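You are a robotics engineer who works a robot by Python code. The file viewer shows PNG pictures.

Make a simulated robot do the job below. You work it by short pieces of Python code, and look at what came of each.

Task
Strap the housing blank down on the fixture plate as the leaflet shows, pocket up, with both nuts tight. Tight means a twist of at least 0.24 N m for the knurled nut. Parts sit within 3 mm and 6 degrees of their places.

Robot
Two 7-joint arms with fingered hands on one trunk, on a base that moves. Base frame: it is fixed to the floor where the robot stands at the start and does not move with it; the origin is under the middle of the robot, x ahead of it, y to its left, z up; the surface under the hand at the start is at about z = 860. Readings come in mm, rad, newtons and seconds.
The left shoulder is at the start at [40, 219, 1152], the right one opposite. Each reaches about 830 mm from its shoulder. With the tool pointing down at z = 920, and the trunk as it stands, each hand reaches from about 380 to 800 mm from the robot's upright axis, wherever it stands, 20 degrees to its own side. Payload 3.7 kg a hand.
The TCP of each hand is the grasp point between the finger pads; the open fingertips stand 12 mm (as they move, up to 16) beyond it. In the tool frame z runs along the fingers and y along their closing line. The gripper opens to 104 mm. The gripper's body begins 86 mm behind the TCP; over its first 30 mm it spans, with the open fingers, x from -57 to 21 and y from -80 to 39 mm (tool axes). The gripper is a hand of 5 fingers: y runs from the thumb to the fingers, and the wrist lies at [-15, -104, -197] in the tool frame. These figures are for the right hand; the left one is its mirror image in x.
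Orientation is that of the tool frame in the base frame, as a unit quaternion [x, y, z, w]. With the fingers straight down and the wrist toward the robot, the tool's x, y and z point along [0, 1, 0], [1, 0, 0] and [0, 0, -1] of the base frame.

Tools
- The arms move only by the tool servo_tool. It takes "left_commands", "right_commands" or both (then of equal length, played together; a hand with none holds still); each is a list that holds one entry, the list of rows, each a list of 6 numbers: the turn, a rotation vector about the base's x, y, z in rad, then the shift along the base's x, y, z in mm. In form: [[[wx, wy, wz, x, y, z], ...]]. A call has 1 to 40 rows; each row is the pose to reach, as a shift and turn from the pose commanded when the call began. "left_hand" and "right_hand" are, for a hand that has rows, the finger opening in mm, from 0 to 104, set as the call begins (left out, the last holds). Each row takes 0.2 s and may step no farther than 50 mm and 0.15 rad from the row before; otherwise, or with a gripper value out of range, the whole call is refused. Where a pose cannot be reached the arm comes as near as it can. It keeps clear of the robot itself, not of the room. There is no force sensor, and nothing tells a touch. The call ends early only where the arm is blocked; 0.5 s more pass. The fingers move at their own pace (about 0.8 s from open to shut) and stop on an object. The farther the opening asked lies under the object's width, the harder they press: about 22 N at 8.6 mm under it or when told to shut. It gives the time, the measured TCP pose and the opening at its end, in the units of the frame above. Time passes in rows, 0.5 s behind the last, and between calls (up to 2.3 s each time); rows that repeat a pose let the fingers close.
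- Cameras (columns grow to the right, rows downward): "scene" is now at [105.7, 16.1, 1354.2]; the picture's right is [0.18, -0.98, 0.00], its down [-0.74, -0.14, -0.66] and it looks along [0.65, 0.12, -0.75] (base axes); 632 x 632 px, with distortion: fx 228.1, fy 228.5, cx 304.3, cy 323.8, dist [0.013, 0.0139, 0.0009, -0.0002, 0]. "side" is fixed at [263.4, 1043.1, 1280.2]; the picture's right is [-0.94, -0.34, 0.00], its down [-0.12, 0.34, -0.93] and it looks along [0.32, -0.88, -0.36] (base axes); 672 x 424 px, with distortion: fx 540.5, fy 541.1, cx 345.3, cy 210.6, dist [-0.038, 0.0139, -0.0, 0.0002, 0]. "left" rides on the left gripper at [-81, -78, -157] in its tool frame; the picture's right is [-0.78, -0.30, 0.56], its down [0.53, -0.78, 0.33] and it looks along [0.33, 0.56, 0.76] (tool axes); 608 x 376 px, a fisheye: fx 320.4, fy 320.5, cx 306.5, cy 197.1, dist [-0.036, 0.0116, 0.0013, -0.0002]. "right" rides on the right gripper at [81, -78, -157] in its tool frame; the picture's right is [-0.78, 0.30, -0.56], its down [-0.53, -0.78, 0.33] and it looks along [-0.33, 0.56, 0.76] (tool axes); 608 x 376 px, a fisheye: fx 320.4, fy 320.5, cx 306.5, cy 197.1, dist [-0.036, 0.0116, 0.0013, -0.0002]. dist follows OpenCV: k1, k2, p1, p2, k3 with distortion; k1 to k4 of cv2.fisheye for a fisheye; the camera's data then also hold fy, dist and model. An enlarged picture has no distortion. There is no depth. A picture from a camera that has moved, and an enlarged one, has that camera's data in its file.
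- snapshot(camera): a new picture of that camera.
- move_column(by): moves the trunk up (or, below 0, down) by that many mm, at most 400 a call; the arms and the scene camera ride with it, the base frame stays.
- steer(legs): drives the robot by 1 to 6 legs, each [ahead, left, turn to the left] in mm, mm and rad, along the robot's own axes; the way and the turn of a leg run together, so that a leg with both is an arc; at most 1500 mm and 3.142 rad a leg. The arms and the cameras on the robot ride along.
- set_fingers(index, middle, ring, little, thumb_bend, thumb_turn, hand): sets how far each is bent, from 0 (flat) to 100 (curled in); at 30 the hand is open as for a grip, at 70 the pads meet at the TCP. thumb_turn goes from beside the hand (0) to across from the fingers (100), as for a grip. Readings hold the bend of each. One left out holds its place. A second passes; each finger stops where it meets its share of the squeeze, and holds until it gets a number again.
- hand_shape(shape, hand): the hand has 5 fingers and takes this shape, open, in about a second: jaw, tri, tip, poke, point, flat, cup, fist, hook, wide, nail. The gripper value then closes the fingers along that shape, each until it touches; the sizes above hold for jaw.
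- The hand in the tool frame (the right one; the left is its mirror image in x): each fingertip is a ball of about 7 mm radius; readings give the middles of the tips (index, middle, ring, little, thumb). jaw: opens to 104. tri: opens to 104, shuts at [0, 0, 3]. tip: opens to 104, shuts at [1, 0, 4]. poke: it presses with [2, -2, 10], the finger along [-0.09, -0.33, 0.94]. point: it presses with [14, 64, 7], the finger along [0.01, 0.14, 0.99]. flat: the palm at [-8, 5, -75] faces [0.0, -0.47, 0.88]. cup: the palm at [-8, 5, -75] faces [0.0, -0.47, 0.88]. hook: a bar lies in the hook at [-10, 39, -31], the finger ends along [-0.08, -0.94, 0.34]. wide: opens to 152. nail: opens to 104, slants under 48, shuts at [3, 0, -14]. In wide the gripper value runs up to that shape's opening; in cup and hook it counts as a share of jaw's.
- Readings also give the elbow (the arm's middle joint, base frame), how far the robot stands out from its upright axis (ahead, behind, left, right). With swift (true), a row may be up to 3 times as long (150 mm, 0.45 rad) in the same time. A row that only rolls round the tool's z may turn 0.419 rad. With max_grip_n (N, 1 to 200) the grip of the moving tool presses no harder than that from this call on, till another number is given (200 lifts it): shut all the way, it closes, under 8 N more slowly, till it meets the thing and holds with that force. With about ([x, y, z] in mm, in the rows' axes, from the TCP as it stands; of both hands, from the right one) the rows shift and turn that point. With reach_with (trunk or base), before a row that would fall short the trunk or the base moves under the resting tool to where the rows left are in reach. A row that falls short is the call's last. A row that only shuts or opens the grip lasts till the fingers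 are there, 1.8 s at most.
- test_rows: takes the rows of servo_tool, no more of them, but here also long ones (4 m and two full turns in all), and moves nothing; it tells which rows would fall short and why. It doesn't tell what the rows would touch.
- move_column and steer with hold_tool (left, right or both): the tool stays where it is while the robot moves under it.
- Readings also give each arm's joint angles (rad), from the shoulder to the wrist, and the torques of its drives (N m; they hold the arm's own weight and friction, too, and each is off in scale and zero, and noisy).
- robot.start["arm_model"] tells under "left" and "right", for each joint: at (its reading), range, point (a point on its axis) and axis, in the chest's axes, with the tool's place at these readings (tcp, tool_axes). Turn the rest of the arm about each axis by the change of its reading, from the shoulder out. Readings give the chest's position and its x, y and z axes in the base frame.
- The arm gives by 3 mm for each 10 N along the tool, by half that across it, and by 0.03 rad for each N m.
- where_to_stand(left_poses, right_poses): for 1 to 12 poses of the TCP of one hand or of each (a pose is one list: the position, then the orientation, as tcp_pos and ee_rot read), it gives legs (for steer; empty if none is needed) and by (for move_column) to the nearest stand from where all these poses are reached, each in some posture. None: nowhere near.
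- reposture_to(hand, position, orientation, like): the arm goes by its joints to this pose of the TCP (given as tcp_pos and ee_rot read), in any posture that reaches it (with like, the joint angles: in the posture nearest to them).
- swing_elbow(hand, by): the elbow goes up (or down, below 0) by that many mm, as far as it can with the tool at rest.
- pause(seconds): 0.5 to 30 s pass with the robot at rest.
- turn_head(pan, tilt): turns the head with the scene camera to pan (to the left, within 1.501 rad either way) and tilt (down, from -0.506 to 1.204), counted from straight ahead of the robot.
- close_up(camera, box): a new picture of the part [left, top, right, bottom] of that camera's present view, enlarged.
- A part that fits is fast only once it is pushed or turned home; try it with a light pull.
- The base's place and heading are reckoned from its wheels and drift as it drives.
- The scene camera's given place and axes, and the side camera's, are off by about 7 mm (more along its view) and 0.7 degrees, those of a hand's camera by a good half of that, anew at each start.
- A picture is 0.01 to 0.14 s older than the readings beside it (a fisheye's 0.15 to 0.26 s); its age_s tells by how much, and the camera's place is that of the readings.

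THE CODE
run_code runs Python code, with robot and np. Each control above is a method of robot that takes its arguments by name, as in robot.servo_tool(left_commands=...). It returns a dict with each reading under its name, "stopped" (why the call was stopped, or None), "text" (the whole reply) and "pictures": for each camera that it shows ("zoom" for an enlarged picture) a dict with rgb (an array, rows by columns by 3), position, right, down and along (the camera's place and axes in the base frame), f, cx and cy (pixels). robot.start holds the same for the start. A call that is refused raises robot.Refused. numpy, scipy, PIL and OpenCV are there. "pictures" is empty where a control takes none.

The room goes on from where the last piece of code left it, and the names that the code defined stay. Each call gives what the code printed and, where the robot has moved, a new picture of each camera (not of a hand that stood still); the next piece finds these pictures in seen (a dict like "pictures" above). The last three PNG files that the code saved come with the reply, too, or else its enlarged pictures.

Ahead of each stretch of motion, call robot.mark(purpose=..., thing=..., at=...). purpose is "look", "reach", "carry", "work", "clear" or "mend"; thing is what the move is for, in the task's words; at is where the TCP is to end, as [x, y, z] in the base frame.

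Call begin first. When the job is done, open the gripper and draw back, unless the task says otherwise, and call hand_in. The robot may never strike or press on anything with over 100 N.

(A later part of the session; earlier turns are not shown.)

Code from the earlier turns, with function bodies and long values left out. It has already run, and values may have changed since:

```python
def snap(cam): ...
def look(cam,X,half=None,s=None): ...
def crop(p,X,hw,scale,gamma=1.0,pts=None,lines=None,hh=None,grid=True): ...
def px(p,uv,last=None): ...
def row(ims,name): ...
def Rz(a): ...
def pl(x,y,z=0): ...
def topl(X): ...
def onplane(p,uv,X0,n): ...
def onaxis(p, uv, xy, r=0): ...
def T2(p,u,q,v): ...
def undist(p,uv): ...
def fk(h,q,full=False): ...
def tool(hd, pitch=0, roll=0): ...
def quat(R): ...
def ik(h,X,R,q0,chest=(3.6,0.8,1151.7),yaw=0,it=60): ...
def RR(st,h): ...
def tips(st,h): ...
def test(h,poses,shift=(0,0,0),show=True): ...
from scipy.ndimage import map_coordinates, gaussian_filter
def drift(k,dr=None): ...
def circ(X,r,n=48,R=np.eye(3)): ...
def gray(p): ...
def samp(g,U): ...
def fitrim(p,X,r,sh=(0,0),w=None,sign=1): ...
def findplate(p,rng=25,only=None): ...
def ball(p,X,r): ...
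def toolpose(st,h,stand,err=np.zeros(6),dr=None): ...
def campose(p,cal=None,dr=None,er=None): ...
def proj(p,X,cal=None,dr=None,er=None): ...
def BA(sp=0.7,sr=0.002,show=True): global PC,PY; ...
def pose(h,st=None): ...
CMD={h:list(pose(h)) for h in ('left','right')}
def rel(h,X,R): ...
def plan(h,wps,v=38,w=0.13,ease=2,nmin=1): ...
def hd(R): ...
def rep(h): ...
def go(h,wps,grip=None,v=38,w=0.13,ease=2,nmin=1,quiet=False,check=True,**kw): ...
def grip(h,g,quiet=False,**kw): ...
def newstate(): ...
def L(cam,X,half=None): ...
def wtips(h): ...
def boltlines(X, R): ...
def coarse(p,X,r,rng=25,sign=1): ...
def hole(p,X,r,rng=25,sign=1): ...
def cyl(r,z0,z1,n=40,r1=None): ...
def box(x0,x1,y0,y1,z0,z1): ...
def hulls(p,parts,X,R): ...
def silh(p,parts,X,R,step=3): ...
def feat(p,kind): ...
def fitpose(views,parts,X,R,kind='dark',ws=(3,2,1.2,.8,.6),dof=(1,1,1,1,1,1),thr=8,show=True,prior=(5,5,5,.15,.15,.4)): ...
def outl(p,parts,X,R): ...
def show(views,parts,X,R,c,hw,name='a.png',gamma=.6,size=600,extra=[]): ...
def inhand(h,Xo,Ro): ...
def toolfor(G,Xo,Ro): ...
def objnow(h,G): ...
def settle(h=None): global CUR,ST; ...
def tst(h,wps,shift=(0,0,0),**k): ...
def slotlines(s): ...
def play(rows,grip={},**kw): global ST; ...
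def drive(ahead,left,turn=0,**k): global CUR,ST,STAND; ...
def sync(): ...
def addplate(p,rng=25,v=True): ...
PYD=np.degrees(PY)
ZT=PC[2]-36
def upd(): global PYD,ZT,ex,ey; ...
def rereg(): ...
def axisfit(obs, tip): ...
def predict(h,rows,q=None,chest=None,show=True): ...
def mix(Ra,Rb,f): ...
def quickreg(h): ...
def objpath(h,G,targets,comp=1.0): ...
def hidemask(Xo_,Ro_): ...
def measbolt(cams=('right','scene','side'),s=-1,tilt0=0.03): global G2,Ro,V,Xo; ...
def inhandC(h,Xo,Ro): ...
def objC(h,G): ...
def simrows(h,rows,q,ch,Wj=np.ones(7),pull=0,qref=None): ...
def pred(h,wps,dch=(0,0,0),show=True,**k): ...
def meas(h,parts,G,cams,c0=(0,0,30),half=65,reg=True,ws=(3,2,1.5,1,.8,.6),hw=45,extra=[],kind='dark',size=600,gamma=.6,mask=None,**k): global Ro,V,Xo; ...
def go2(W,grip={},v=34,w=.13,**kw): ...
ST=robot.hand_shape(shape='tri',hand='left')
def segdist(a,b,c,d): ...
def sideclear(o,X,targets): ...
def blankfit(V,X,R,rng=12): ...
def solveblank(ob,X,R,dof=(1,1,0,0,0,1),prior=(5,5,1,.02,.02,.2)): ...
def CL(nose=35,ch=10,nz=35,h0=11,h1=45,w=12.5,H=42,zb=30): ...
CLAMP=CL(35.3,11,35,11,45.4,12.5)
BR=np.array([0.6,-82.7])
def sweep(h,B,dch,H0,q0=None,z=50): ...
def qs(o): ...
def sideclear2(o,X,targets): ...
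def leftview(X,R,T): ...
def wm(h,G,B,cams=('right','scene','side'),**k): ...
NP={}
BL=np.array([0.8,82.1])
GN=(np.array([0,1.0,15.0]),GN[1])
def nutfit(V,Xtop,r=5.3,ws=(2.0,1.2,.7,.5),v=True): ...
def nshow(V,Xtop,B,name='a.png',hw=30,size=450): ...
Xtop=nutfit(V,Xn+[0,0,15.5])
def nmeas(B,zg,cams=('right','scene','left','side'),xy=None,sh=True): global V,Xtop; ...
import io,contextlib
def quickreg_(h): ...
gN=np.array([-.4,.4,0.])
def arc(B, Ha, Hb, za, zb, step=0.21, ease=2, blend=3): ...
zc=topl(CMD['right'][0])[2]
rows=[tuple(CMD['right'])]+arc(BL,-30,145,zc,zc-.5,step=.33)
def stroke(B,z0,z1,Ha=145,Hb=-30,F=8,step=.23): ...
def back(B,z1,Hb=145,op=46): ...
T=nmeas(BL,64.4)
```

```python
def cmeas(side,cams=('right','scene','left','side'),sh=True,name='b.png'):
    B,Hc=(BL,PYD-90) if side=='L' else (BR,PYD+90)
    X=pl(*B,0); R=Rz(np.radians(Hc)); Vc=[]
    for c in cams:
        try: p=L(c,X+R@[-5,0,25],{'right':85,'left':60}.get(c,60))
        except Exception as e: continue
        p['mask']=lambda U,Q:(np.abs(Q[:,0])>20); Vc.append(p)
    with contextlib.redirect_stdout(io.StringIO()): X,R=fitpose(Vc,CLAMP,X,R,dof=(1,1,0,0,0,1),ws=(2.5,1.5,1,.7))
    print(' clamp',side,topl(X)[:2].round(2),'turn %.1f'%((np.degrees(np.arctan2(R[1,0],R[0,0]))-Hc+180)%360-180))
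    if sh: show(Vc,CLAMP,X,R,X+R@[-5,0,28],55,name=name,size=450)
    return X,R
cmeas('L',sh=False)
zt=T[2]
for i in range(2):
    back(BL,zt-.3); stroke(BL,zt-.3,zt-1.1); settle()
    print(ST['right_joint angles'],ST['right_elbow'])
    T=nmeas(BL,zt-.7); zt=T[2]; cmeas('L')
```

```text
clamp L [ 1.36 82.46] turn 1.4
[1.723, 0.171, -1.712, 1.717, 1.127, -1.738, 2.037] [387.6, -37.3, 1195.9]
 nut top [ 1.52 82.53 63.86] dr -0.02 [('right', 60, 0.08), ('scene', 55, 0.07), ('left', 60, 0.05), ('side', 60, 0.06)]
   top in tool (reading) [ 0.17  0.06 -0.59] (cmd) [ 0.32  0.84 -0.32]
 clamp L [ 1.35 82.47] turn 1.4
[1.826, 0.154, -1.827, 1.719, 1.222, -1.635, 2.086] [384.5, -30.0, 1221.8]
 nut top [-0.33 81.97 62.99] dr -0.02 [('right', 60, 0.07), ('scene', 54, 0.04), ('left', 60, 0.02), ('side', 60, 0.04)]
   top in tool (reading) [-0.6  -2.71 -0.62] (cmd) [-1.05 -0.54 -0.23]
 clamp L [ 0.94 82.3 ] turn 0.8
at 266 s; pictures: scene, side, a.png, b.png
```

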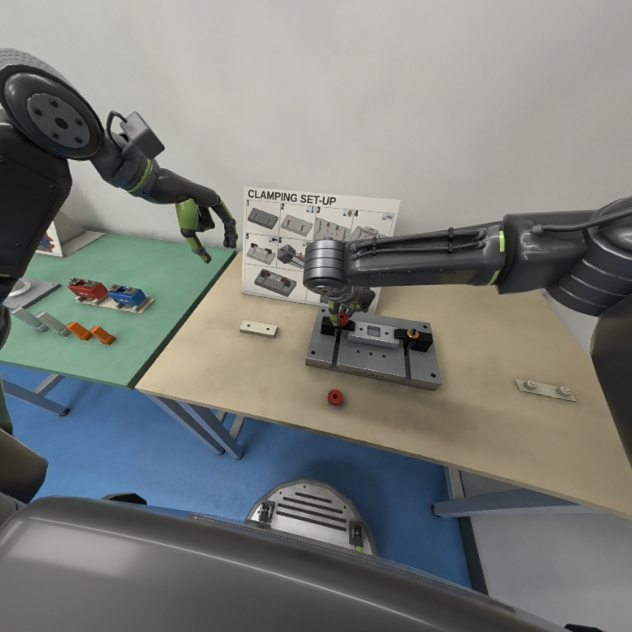

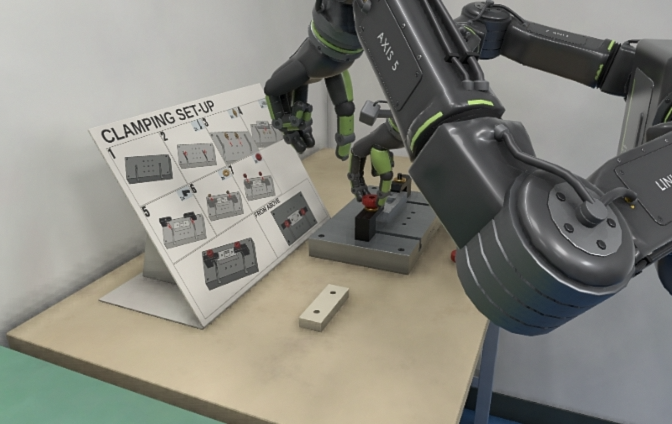

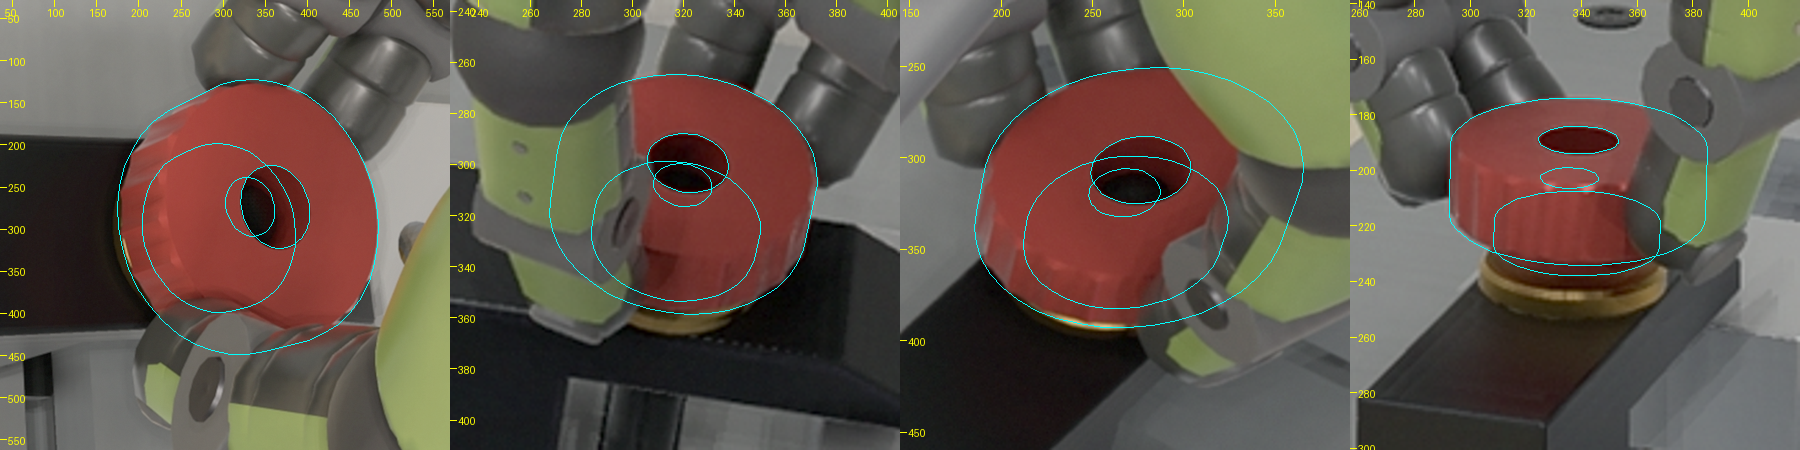

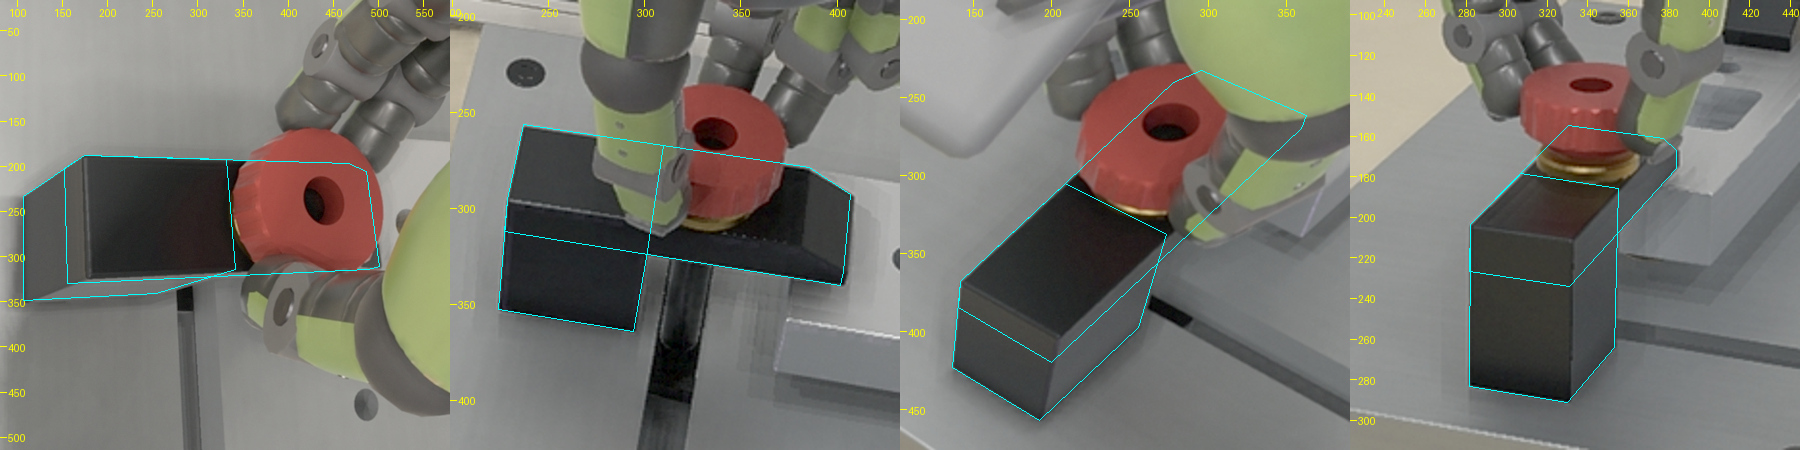

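```python
for i in range(3):
    back(BL,zt-.3); stroke(BL,zt-.3,zt-1.0); settle()
    print(ST['right_joint angles'],ST['right_elbow'],ST['right_fingertips'])
    T=nmeas(BL,zt-.6); zt=T[2]; Xc,Rc_=cmeas('L')
    if np.linalg.norm(topl(Xc)[:2]-BL)>1.6: break
```

```text
[1.833, 0.145, -1.847, 1.712, 1.229, -1.618, 2.089] [384.8, -28.1, 1230.3] [[9.3, 17.7, 3.6], [-8.8, 20.0, 3.3], [-24.9, -4.5, -65.4], [-36.9, -5.7, -71.0], [-0.5, -22.7, 3.8]]
 nut top [ 0.38 81.42 62.19] dr -0.06 [('right', 60, 0.09), ('scene', 56, 0.06), ('left', 60, 0.05), ('side', 60, 0.05)]
   top in tool (reading) [-1.4   0.06 -0.2 ] (cmd) [-1.2   0.34 -0.2 ]
 clamp L [ 1.21 82.24] turn 1.1
[1.847, 0.141, -1.855, 1.712, 1.241, -1.611, 2.091] [379.5, -26.3, 1231.0] [[7.9, 19.3, 3.7], [-7.8, 18.8, 2.8], [-24.1, -5.0, -64.9], [-37.2, -5.7, -70.5], [0.4, -20.9, 1.4]]
 nut top [ 1.7  83.92 61.81] dr -0.01 [('right', 60, 0.05), ('scene', 53, 0.11), ('left', 60, 0.04), ('side', 60, 0.07)]
   top in tool (reading) [ 2.52 -1.03 -0.65] (cmd) [ 1.63  0.35 -0.62]
 clamp L [ 1.27 82.82] turn 1.2
[1.847, 0.143, -1.864, 1.721, 1.241, -1.604, 2.096] [383.1, -27.5, 1229.7] [[8.6, 19.9, 3.6], [-9.0, 18.2, 2.6], [-24.5, -4.1, -65.0], [-37.3, -4.5, -69.7], [0.4, -22.1, 3.3]]
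 nut top [ 0.49 82.55 60.91] dr -0.02 [('right', 60, 0.06), ('scene', 53, 0.07), ('left', 60, 0.03), ('side', 60, 0.03)]
   top in tool (reading) [ 0.44 -0.6  -0.44] (cmd) [-0.15 -0.08 -0.1 ]
 clamp L [ 1.25 82.87] turn 1.2
at 292 s; pictures: scene, side, a.png, b.png
```

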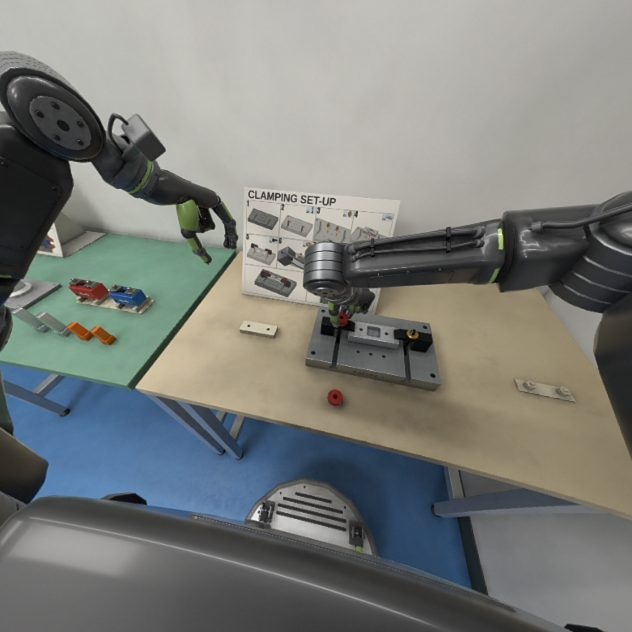

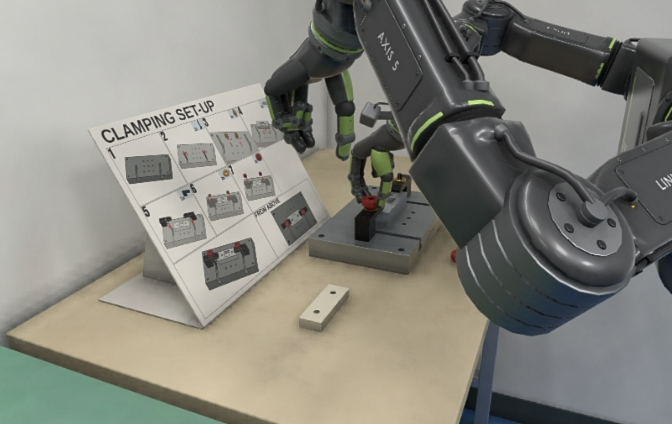

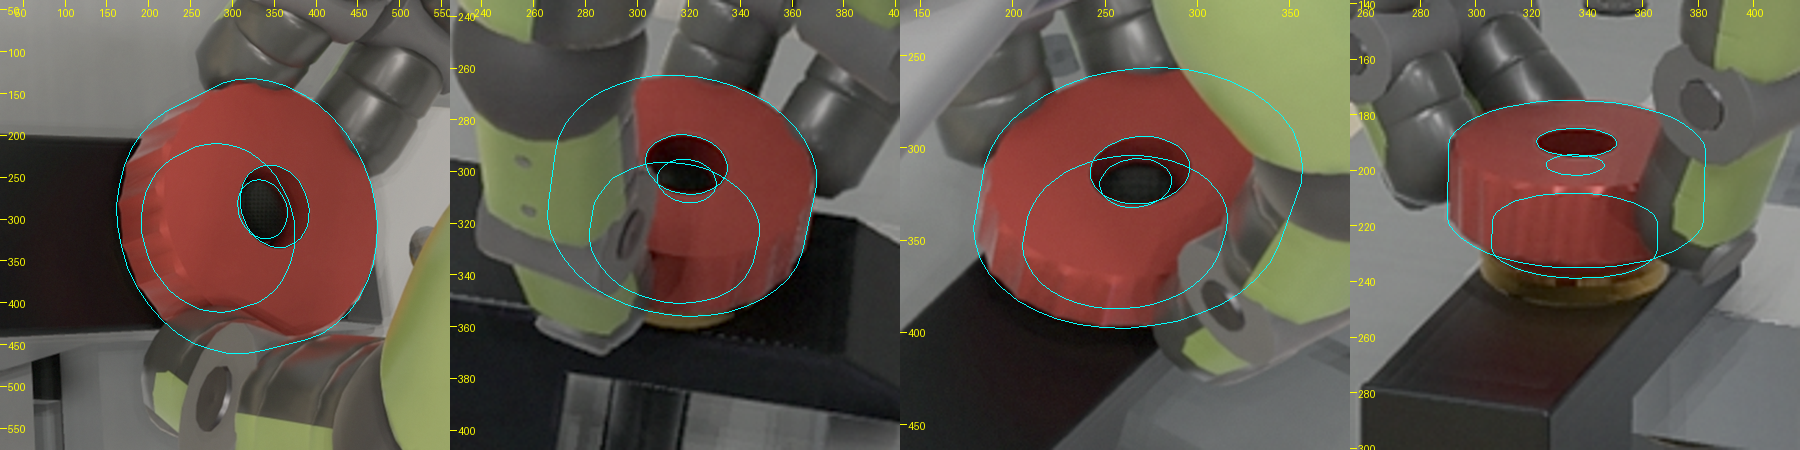

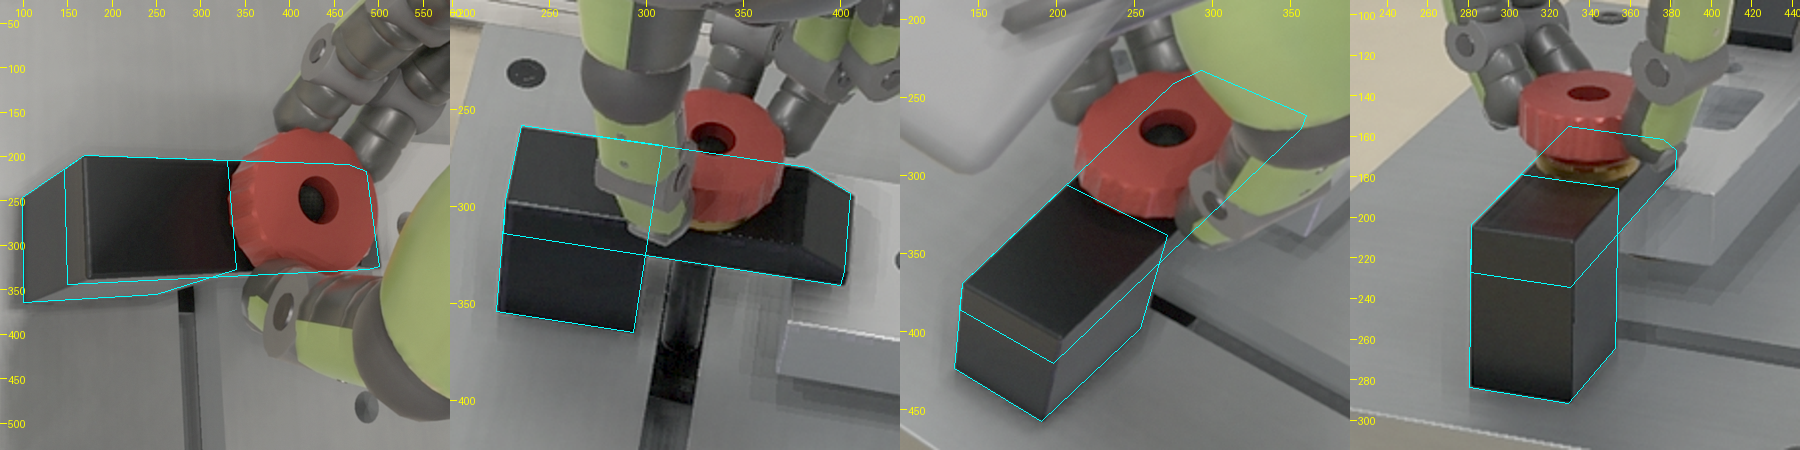

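```python
def boltview(B,Xt,name='a.png',zs=(57.5,59.1)):
    xy=topl(Xt)[:2]; ims=[]
    for c,hf in (('right',22),('left',22),('scene',28)):
        p=L(c,Xt,hf); o,Rc=campose(p); h=int(9*p['f']/((Xt-o)@Rc[:,2]))
        ims.append(crop(p,Xt-[0,0,1],h,450/2/h,.45,lines=[circ(Xt,5.3)]+[circ(pl(*xy,z),3.85)[::1] for z in zs[:1]],grid=False))
    Q=pl(B[0]-5,B[1],-5); p=L('scene',Q,28); o,Rc=campose(p); h=int(20*p['f']/((Q-o)@Rc[:,2])); ims.append(crop(p,Q,h,450/2/h,.45))
    row(ims,name)
boltview(BL,Xtop)
```

```text
at 292 s; pictures: a.png
```

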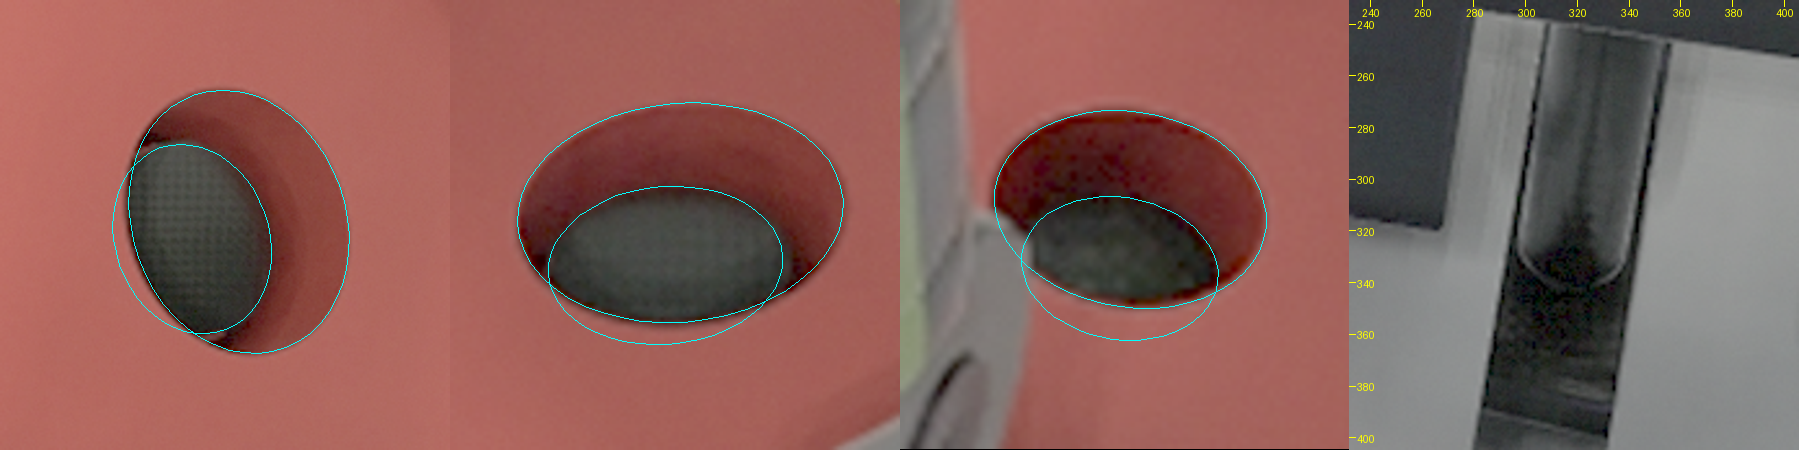

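```python
def depth(Xt,cams=('right','left','scene'),name='b.png'):
    ps=[L(c,Xt,{'scene':28}.get(c,22)) for c in cams]; out=[]; ims=[]
    a=np.linspace(0,2*np.pi,72,endpoint=False); Cq=np.c_[np.cos(a),np.sin(a),0*a]
    for p in ps:
        try: Xp=nutfit([p],Xt,v=False)
        except Exception: continue
        o,Rc=campose(p); dv=Xp-o; Xp=o+dv*(Xt[2]-o[2])/dv[2]; dv=dv[:2]/np.linalg.norm(dv[:2])
        Q=Cq[Cq[:,:2]@dv>.55]; A=gaussian_filter(p['rgb'].astype(float),(1.2,1.2,0)); rn=(A[...,0]-A[...,1])/(A[...,0]+A[...,1]+4)
        ds=np.arange(.3,7,.05); sc=[(samp(rn,proj(p,Xp-[0,0,d]+Q*4.2))-samp(rn,proj(p,Xp-[0,0,d]+Q*3.5))).mean() for d in ds]
        d=ds[int(np.argmax(sc))]; out.append((p['cam'],round(d,2),round(max(sc),2)))
        h=int(9*p['f']/((Xt-o)@Rc[:,2])); ims.append(crop(p,Xp-[0,0,1],h,400/2/h,.45,lines=[circ(Xp,5.3),circ(Xp-[0,0,d],3.85)],grid=False))
    row(ims,name); print(' bolt end below nut top',out); return np.median([o[1] for o in out])
depth(Xtop)
back(BL,zt-.2); stroke(BL,zt-.2,zt-.4); settle()
print(ST['right_joint angles'],ST['right_elbow'],ST['right_fingertips'])
T=nmeas(BL,zt-.2); zt=T[2]; Xc,Rc_=cmeas('L',sh=False); depth(Xtop)
```

```text
bolt end below nut top [('right', np.float64(3.6), np.float64(0.42)), ('left', np.float64(3.65), np.float64(0.45)), ('scene', np.float64(3.8), np.float64(0.32))]
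[1.868, 0.136, -1.881, 1.714, 1.26, -1.585, 2.098] [379.6, -27.2, 1234.9] [[9.7, 17.9, 3.8], [-8.5, 20.6, 4.0], [-25.9, -4.0, -64.3], [-36.4, -4.8, -69.7], [0.2, -20.9, 3.4]]
 nut top [ 0.84 81.1  60.94] dr -0.07 [('right', 60, 0.08), ('scene', 60, 0.05), ('left', 60, 0.04), ('side', 60, 0.06)]
   top in tool (reading) [-0.63  0.46 -0.46] (cmd) [-1.27  0.9  -0.43]
 clamp L [ 1.14 82.57] turn 1.0
 bolt end below nut top [('right', np.float64(2.9), np.float64(0.51)), ('left', np.float64(2.95), np.float64(0.51)), ('scene', np.float64(3.15), np.float64(0.32))]
at 301 s; pictures: scene, side, a.png, b.png
```

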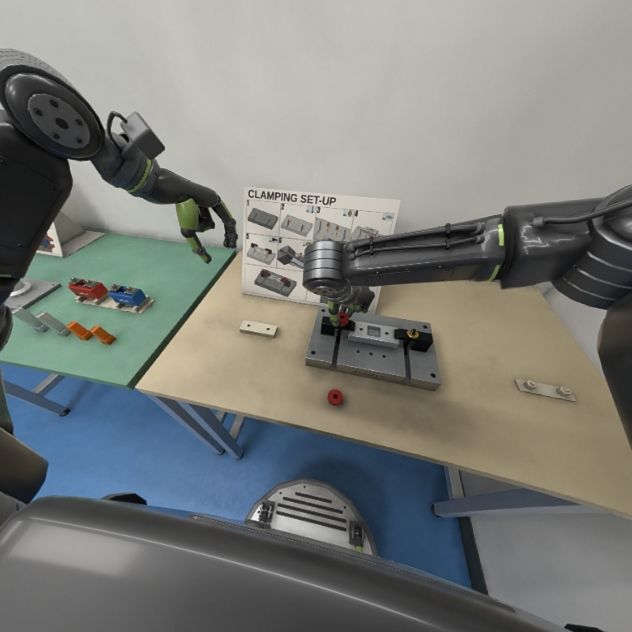

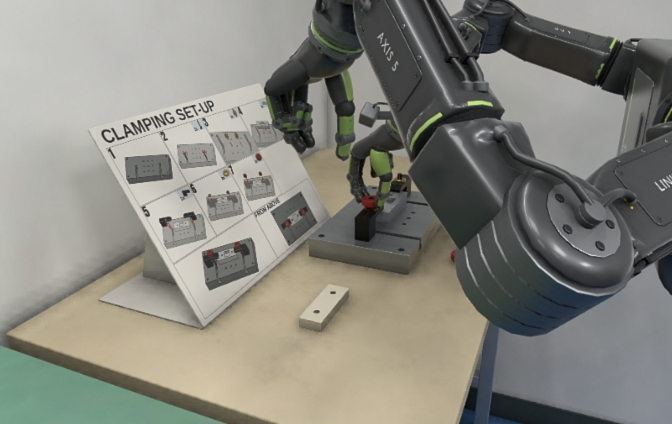

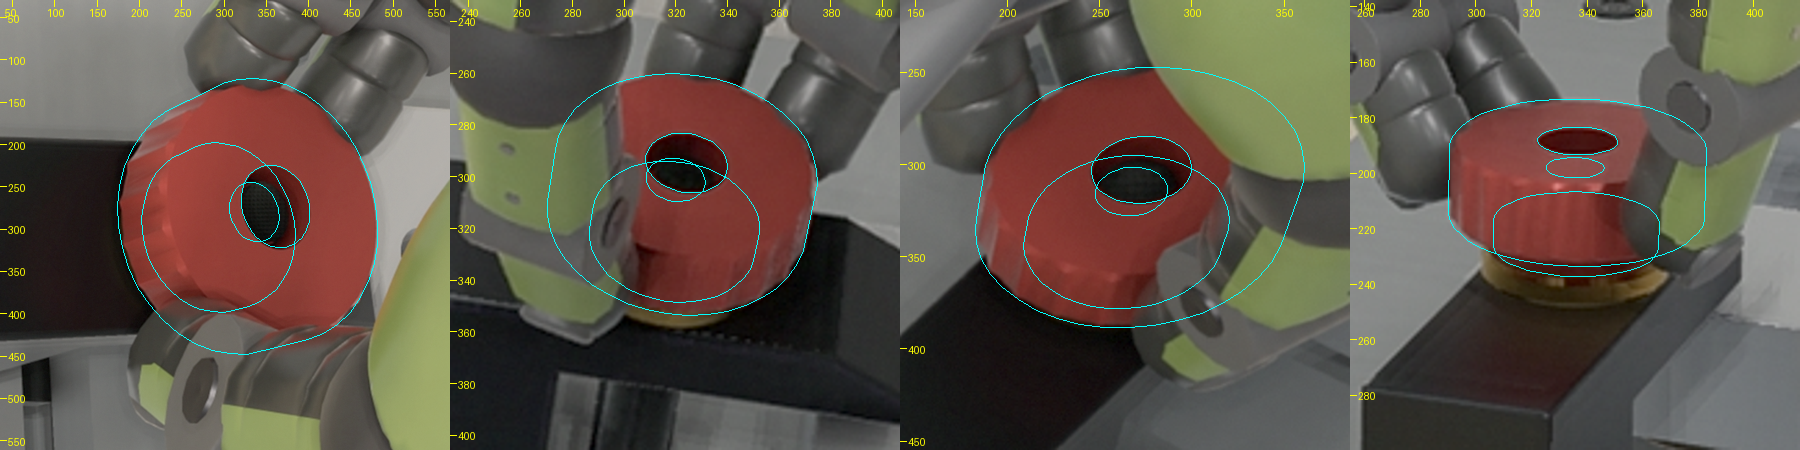

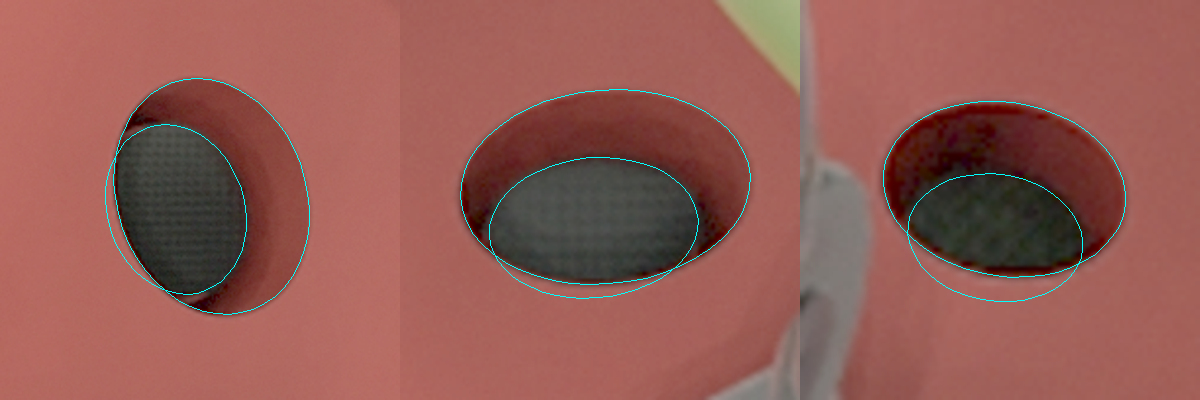

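```python
back(BL,60.8); stroke(BL,60.8,60.7,F=6); settle()
print(ST['right_joint angles'],ST['right_elbow'],ST['right_fingertips'])
T=nmeas(BL,60.9); zt=T[2]; Xc,Rc_=cmeas('L',sh=False); depth(Xtop)
```

```text
[1.824, 0.152, -1.831, 1.721, 1.213, -1.627, 2.087] [382.5, -30.7, 1222.0] [[8.5, 18.3, 3.4], [-9.7, 18.9, 2.9], [-25.5, -4.5, -65.2], [-37.0, -5.5, -69.6], [1.9, -20.6, 3.4]]
 nut top [ 0.32 81.76 60.61] dr -0.05 [('right', 60, 0.08), ('scene', 60, 0.05), ('left', 60, 0.02), ('side', 60, 0.05)]
   top in tool (reading) [-1.91 -0.3   1.04] (cmd) [-0.92  0.13  0.09]
 clamp L [ 1.1  82.62] turn 0.6
 bolt end below nut top [('right', np.float64(2.15), np.float64(0.64)), ('left', np.float64(2.15), np.float64(0.55)), ('scene', np.float64(2.35), np.float64(0.35))]
at 310 s; pictures: scene, side, a.png, b.png
```

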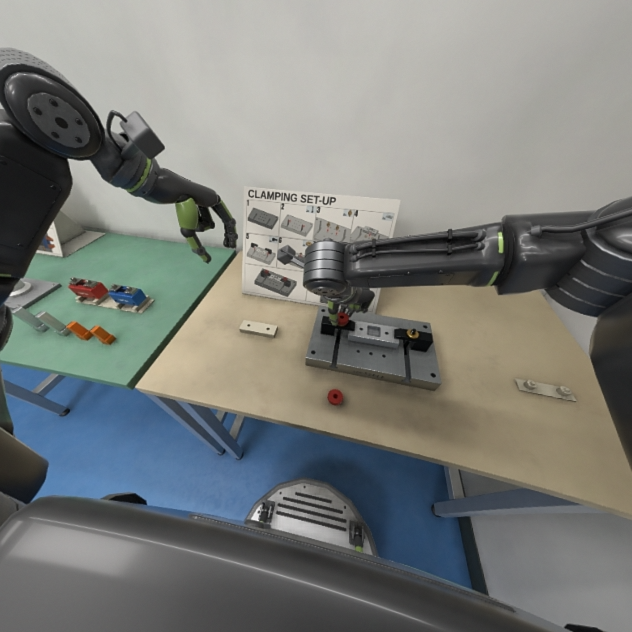

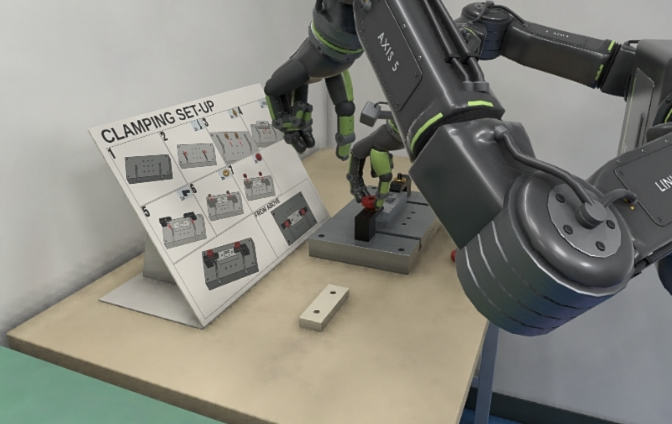

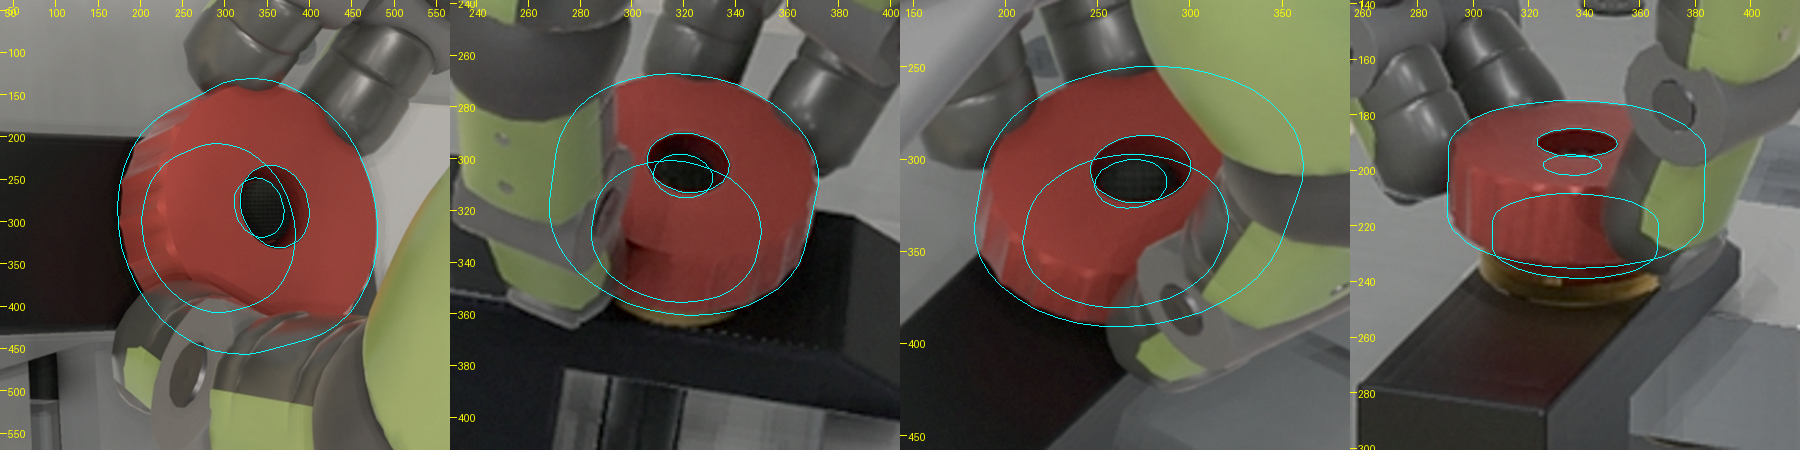

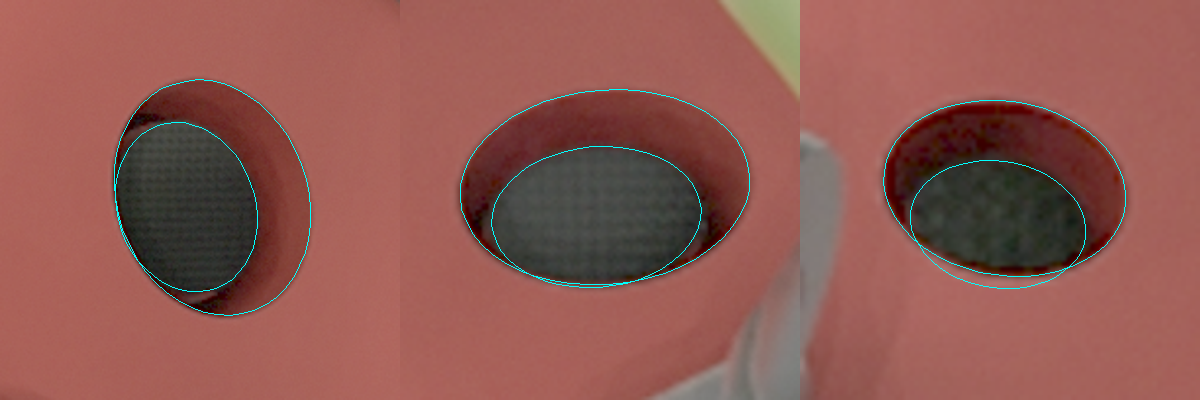

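```python
N1=np.r_[NP['n1'][:2],ZT]
V=[L('left',N1+[0,0,8],35),L('scene',N1+[0,0,8],35)]
Xt1=nutfit(V,N1+[0,0,15]); print(Xt1,N1); assert np.linalg.norm(Xt1-N1-[0,0,15])<3
N1=np.r_[Xt1[:2],ZT]
X0,R0=CMD['right']; Rn=tool(70); Gn=N1+[0,0,15.2]-Rn[:,1]*0.6+Rn[:,0]*1.0
wr=[(X0+[0,0,26],None),((450,208,985),tool(20)),(Gn+[8,0,50],tool(62)),(Gn+[0,0,20],Rn),(Gn,None)]
o=pred('right',wr); print(qs(o)); tst('right',wr)
robot.mark(purpose='clear',thing='knurled nut',at=(X0+[0,0,26]).tolist())
grip('right',50,quiet=True)
robot.mark(purpose='reach',thing='second knurled nut',at=Gn.tolist())
go('right',wr); settle()
V=[L('right',N1+[0,0,8],45),L('scene',N1+[0,0,8],45),L('left',N1+[0,0,8],45)]
Xt1=nutfit(V[:1],N1+[0,0,15]); nshow(V,N1+[0,0,15],None,name='b.png',hw=42,size=550)
X,R=pose('right'); print('nut top in tool',R.T@(Xt1-X),R.T@(N1+[0,0,15]-X))
cmeas('R',cams=('scene','left','side'),name='a.png')
```

```text
nut top [-158.6    67.82  -20.95] dr 0.02 [('left', 60, 0.08), ('scene', 60, 0.12)]
[361.81 204.99 875.18] [362.05 204.61 860.13]
 elbow min y -179, max y -31, min z 1165 at [ 341. -177. 1165.] end q [ 1.66  0.64 -1.97  2.27  1.   -0.7   0.66] end elbow [ 341. -177. 1165.] max e 0.3
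(array([ 1.66,  0.15, -1.97,  1.7 ,  1.  , -1.64,  0.65]), array([ 1.89,  0.65, -1.78,  2.32,  1.25, -0.7 ,  2.06]))
17 every row is in reach
right t 315.1 tcp [359.47 204.68 875.3 ] err [-1.2  -0.09 -0.03] rot err deg [-0.02 -0.11 -0.14] hd 69.9 gap 49.6 
   q [1.662, 0.634, -1.972, 2.285, 0.979, -0.705, 0.686] elbow [344.4, -174.3, 1166.6] chestz 1149.8 
   tips [[9.3, 31.5, 4.0], [-8.8, 32.5, 3.6], [-25.7, -7.0, -55.2], [-35.8, -7.9, -62.3], [-0.2, -32.5, 2.8]] tau [11.55, -0.14, 3.76, 1.75, -0.53, 0.38, 0.23]
 nut top [-157.93   67.31  -19.38] dr 0.04 [('right', 60, 0.01)]
nut top in tool [-2.83  0.7  -1.04] [-2.03  0.98  0.58]
 clamp R [  0.81 -81.93] turn -0.4
at 316 s; pictures: scene, right, side, b.png, a.png
```

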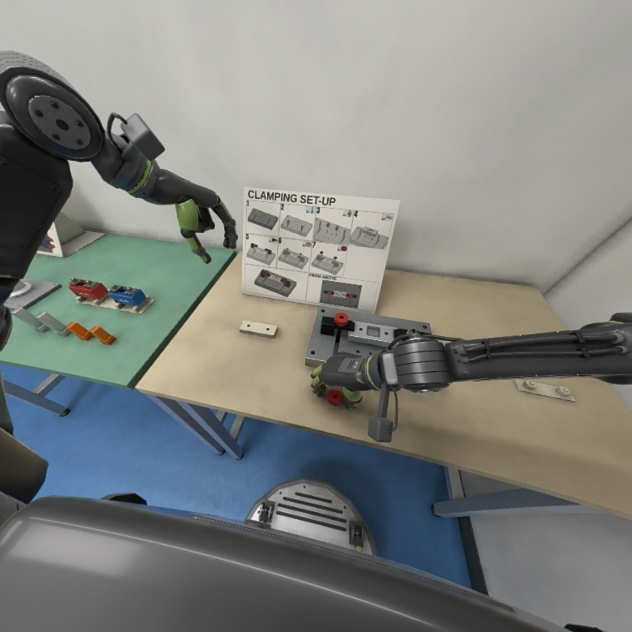

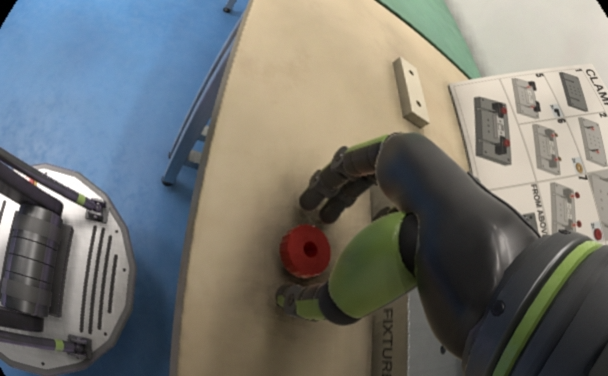

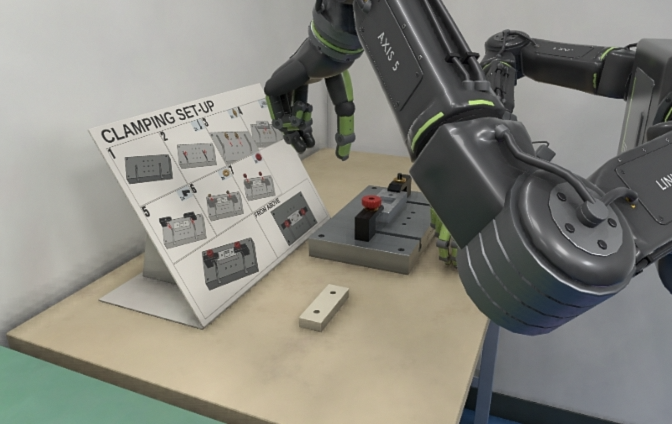

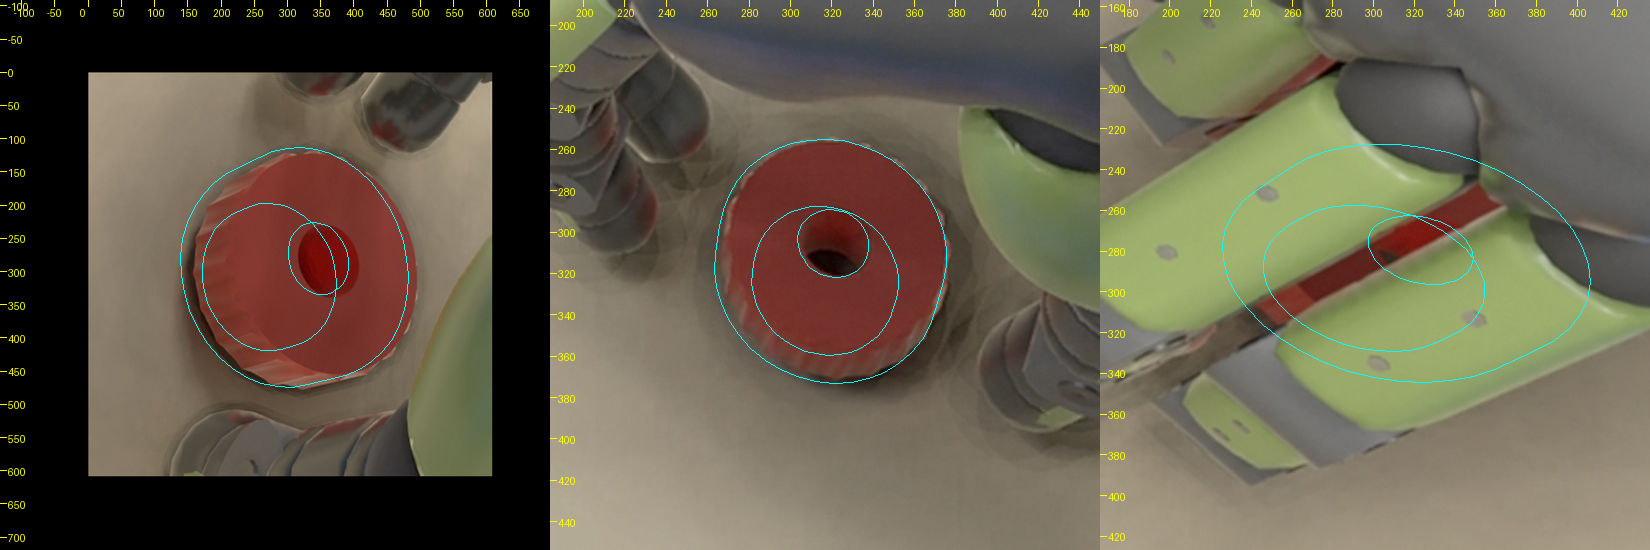

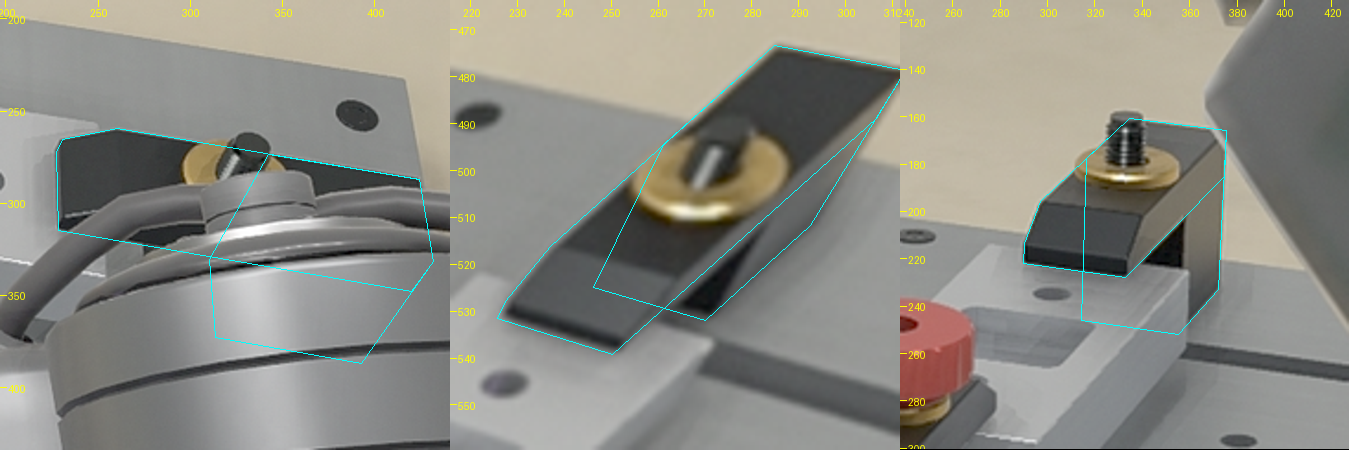

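```python
play({'right':[(CMD['right'][0]-Rn[:,0]*1.8,Rn)]*4},{'right':0},max_grip_n=8)
print(ST['right_finger_gap'],ST['right_fingertips']); assert 22<ST['right_finger_gap']<31
BR=np.array([0.6,-82.8]); GN=(np.array([-.3,.6,14.8]),GN[1])
R0=tool(145); X0=CMD['right'][0]; Xt=pl(*BR,62.5)-R0@GN[0]
wr=[(X0+[0,0,30],None),((410,150,970),tool(100)),(Xt+[-20,20,18],tool(138)),(Xt+[0,0,8],R0),(Xt,None)]
o=pred('right',wr); print(qs(o))
tst('right',wr+[(Xt+[0,0,-8],tool(60)),(Xt+[0,0,-8],tool(-35))])
robot.mark(purpose='carry',thing='second knurled nut',at=(pl(*BR,51)-R0@GN[0]).tolist())
go('right',wr); settle()
T=nmeas(BR,77.5)
```

```text
26.3 [[9.5, 19.0, 4.4], [-8.2, 19.1, 3.5], [-24.9, -6.7, -58.9], [-35.8, -7.9, -64.2], [0.4, -23.3, 3.4]]
 elbow min y -210, max y -150, min z 1177 at [ 341. -178. 1177.] end q [ 1.68  0.54 -1.71  1.15  2.3  -1.75 -1.88] end elbow [ 357. -150. 1179.] max e 0.2
(array([ 1.68,  0.54, -2.  ,  1.15,  1.04, -1.76, -1.88]), array([ 1.9 ,  0.76, -1.7 ,  2.29,  2.35, -0.61,  0.65]))
38 every row is in reach
right t 320.3 tcp [514.99  47.5  974.  ] err [-0.02  0.12  0.57] rot err deg [ 0.1   0.05 -0.22] hd 144.8 gap 25.5 
   q [1.662, 0.548, -1.672, 1.162, 2.281, -1.761, -1.864] elbow [356.6, -150.2, 1174.9] chestz 1150.7 
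   tips [[9.1, 18.8, 4.2], [-8.8, 18.0, 4.4], [-24.5, -4.1, -64.3], [-36.3, -5.5, -71.3], [-1.2, -23.3, 2.8]] tau [15.35, 0.12, 3.68, 0.66, 0.96, -0.5, 0.22]
 nut top [  4.12 -82.19  76.55] dr -0.07 [('right', 60, 0.08), ('scene', 21, 0.13), ('left', 60, 0.08), ('side', 60, 0.09)]
   top in tool (reading) [-2.23 -2.04  1.22] (cmd) [-2.72 -2.04  0.75]
at 321 s; pictures: scene, right, side, a.png
```

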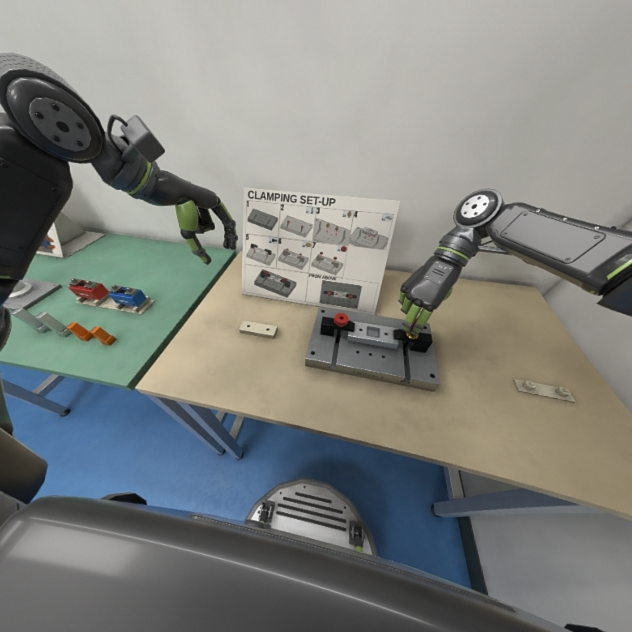

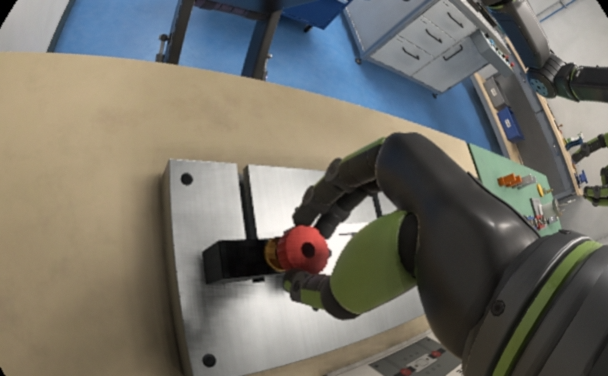

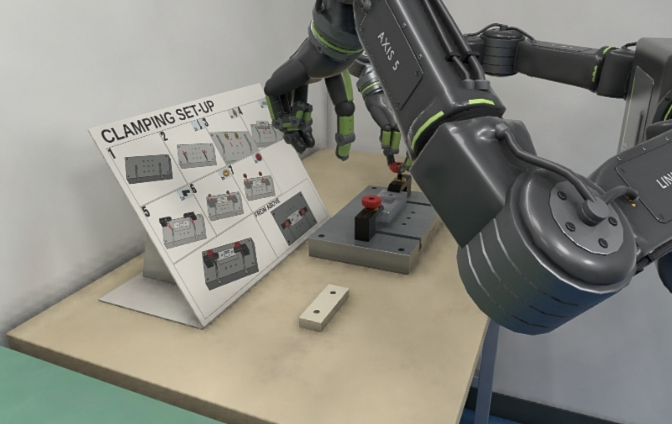

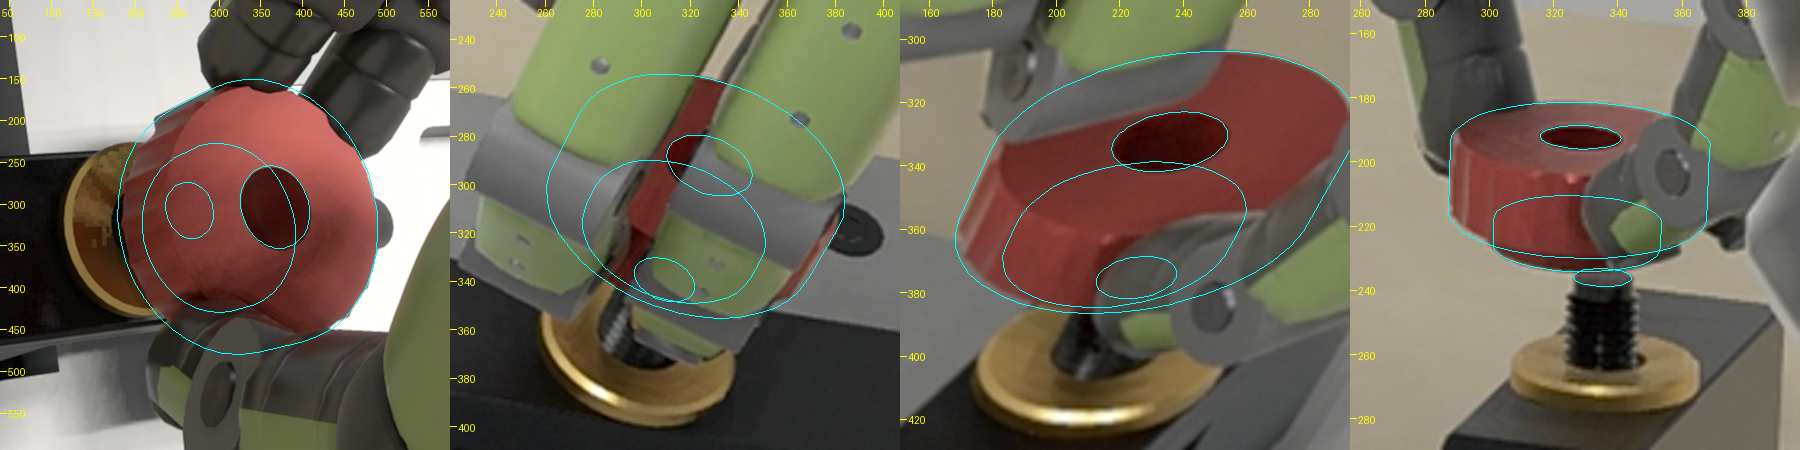

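```python
X0,R0=CMD['right']; d=pl(*BR,76.55)-Xtop; d*=.9; print(d)
play({'right':[(X0+d*.6+[0,0,-.5],R0),(X0+d+[0,0,-1.5],R0),(X0+d+[0,0,-3],R0)]}); settle()
T=nmeas(BR,73.5)
```

```text
[-3.19 -0.42  0.  ]
 nut top [  0.19 -84.18  73.26] dr -0.09 [('right', 60, 0.09), ('scene', 23, 0.11), ('left', 60, 0.05), ('side', 60, 0.12)]
   top in tool (reading) [-2.36 -1.93  0.51] (cmd) [-1.09 -2.17  1.05]
at 322 s; pictures: scene, right, side, a.png
```

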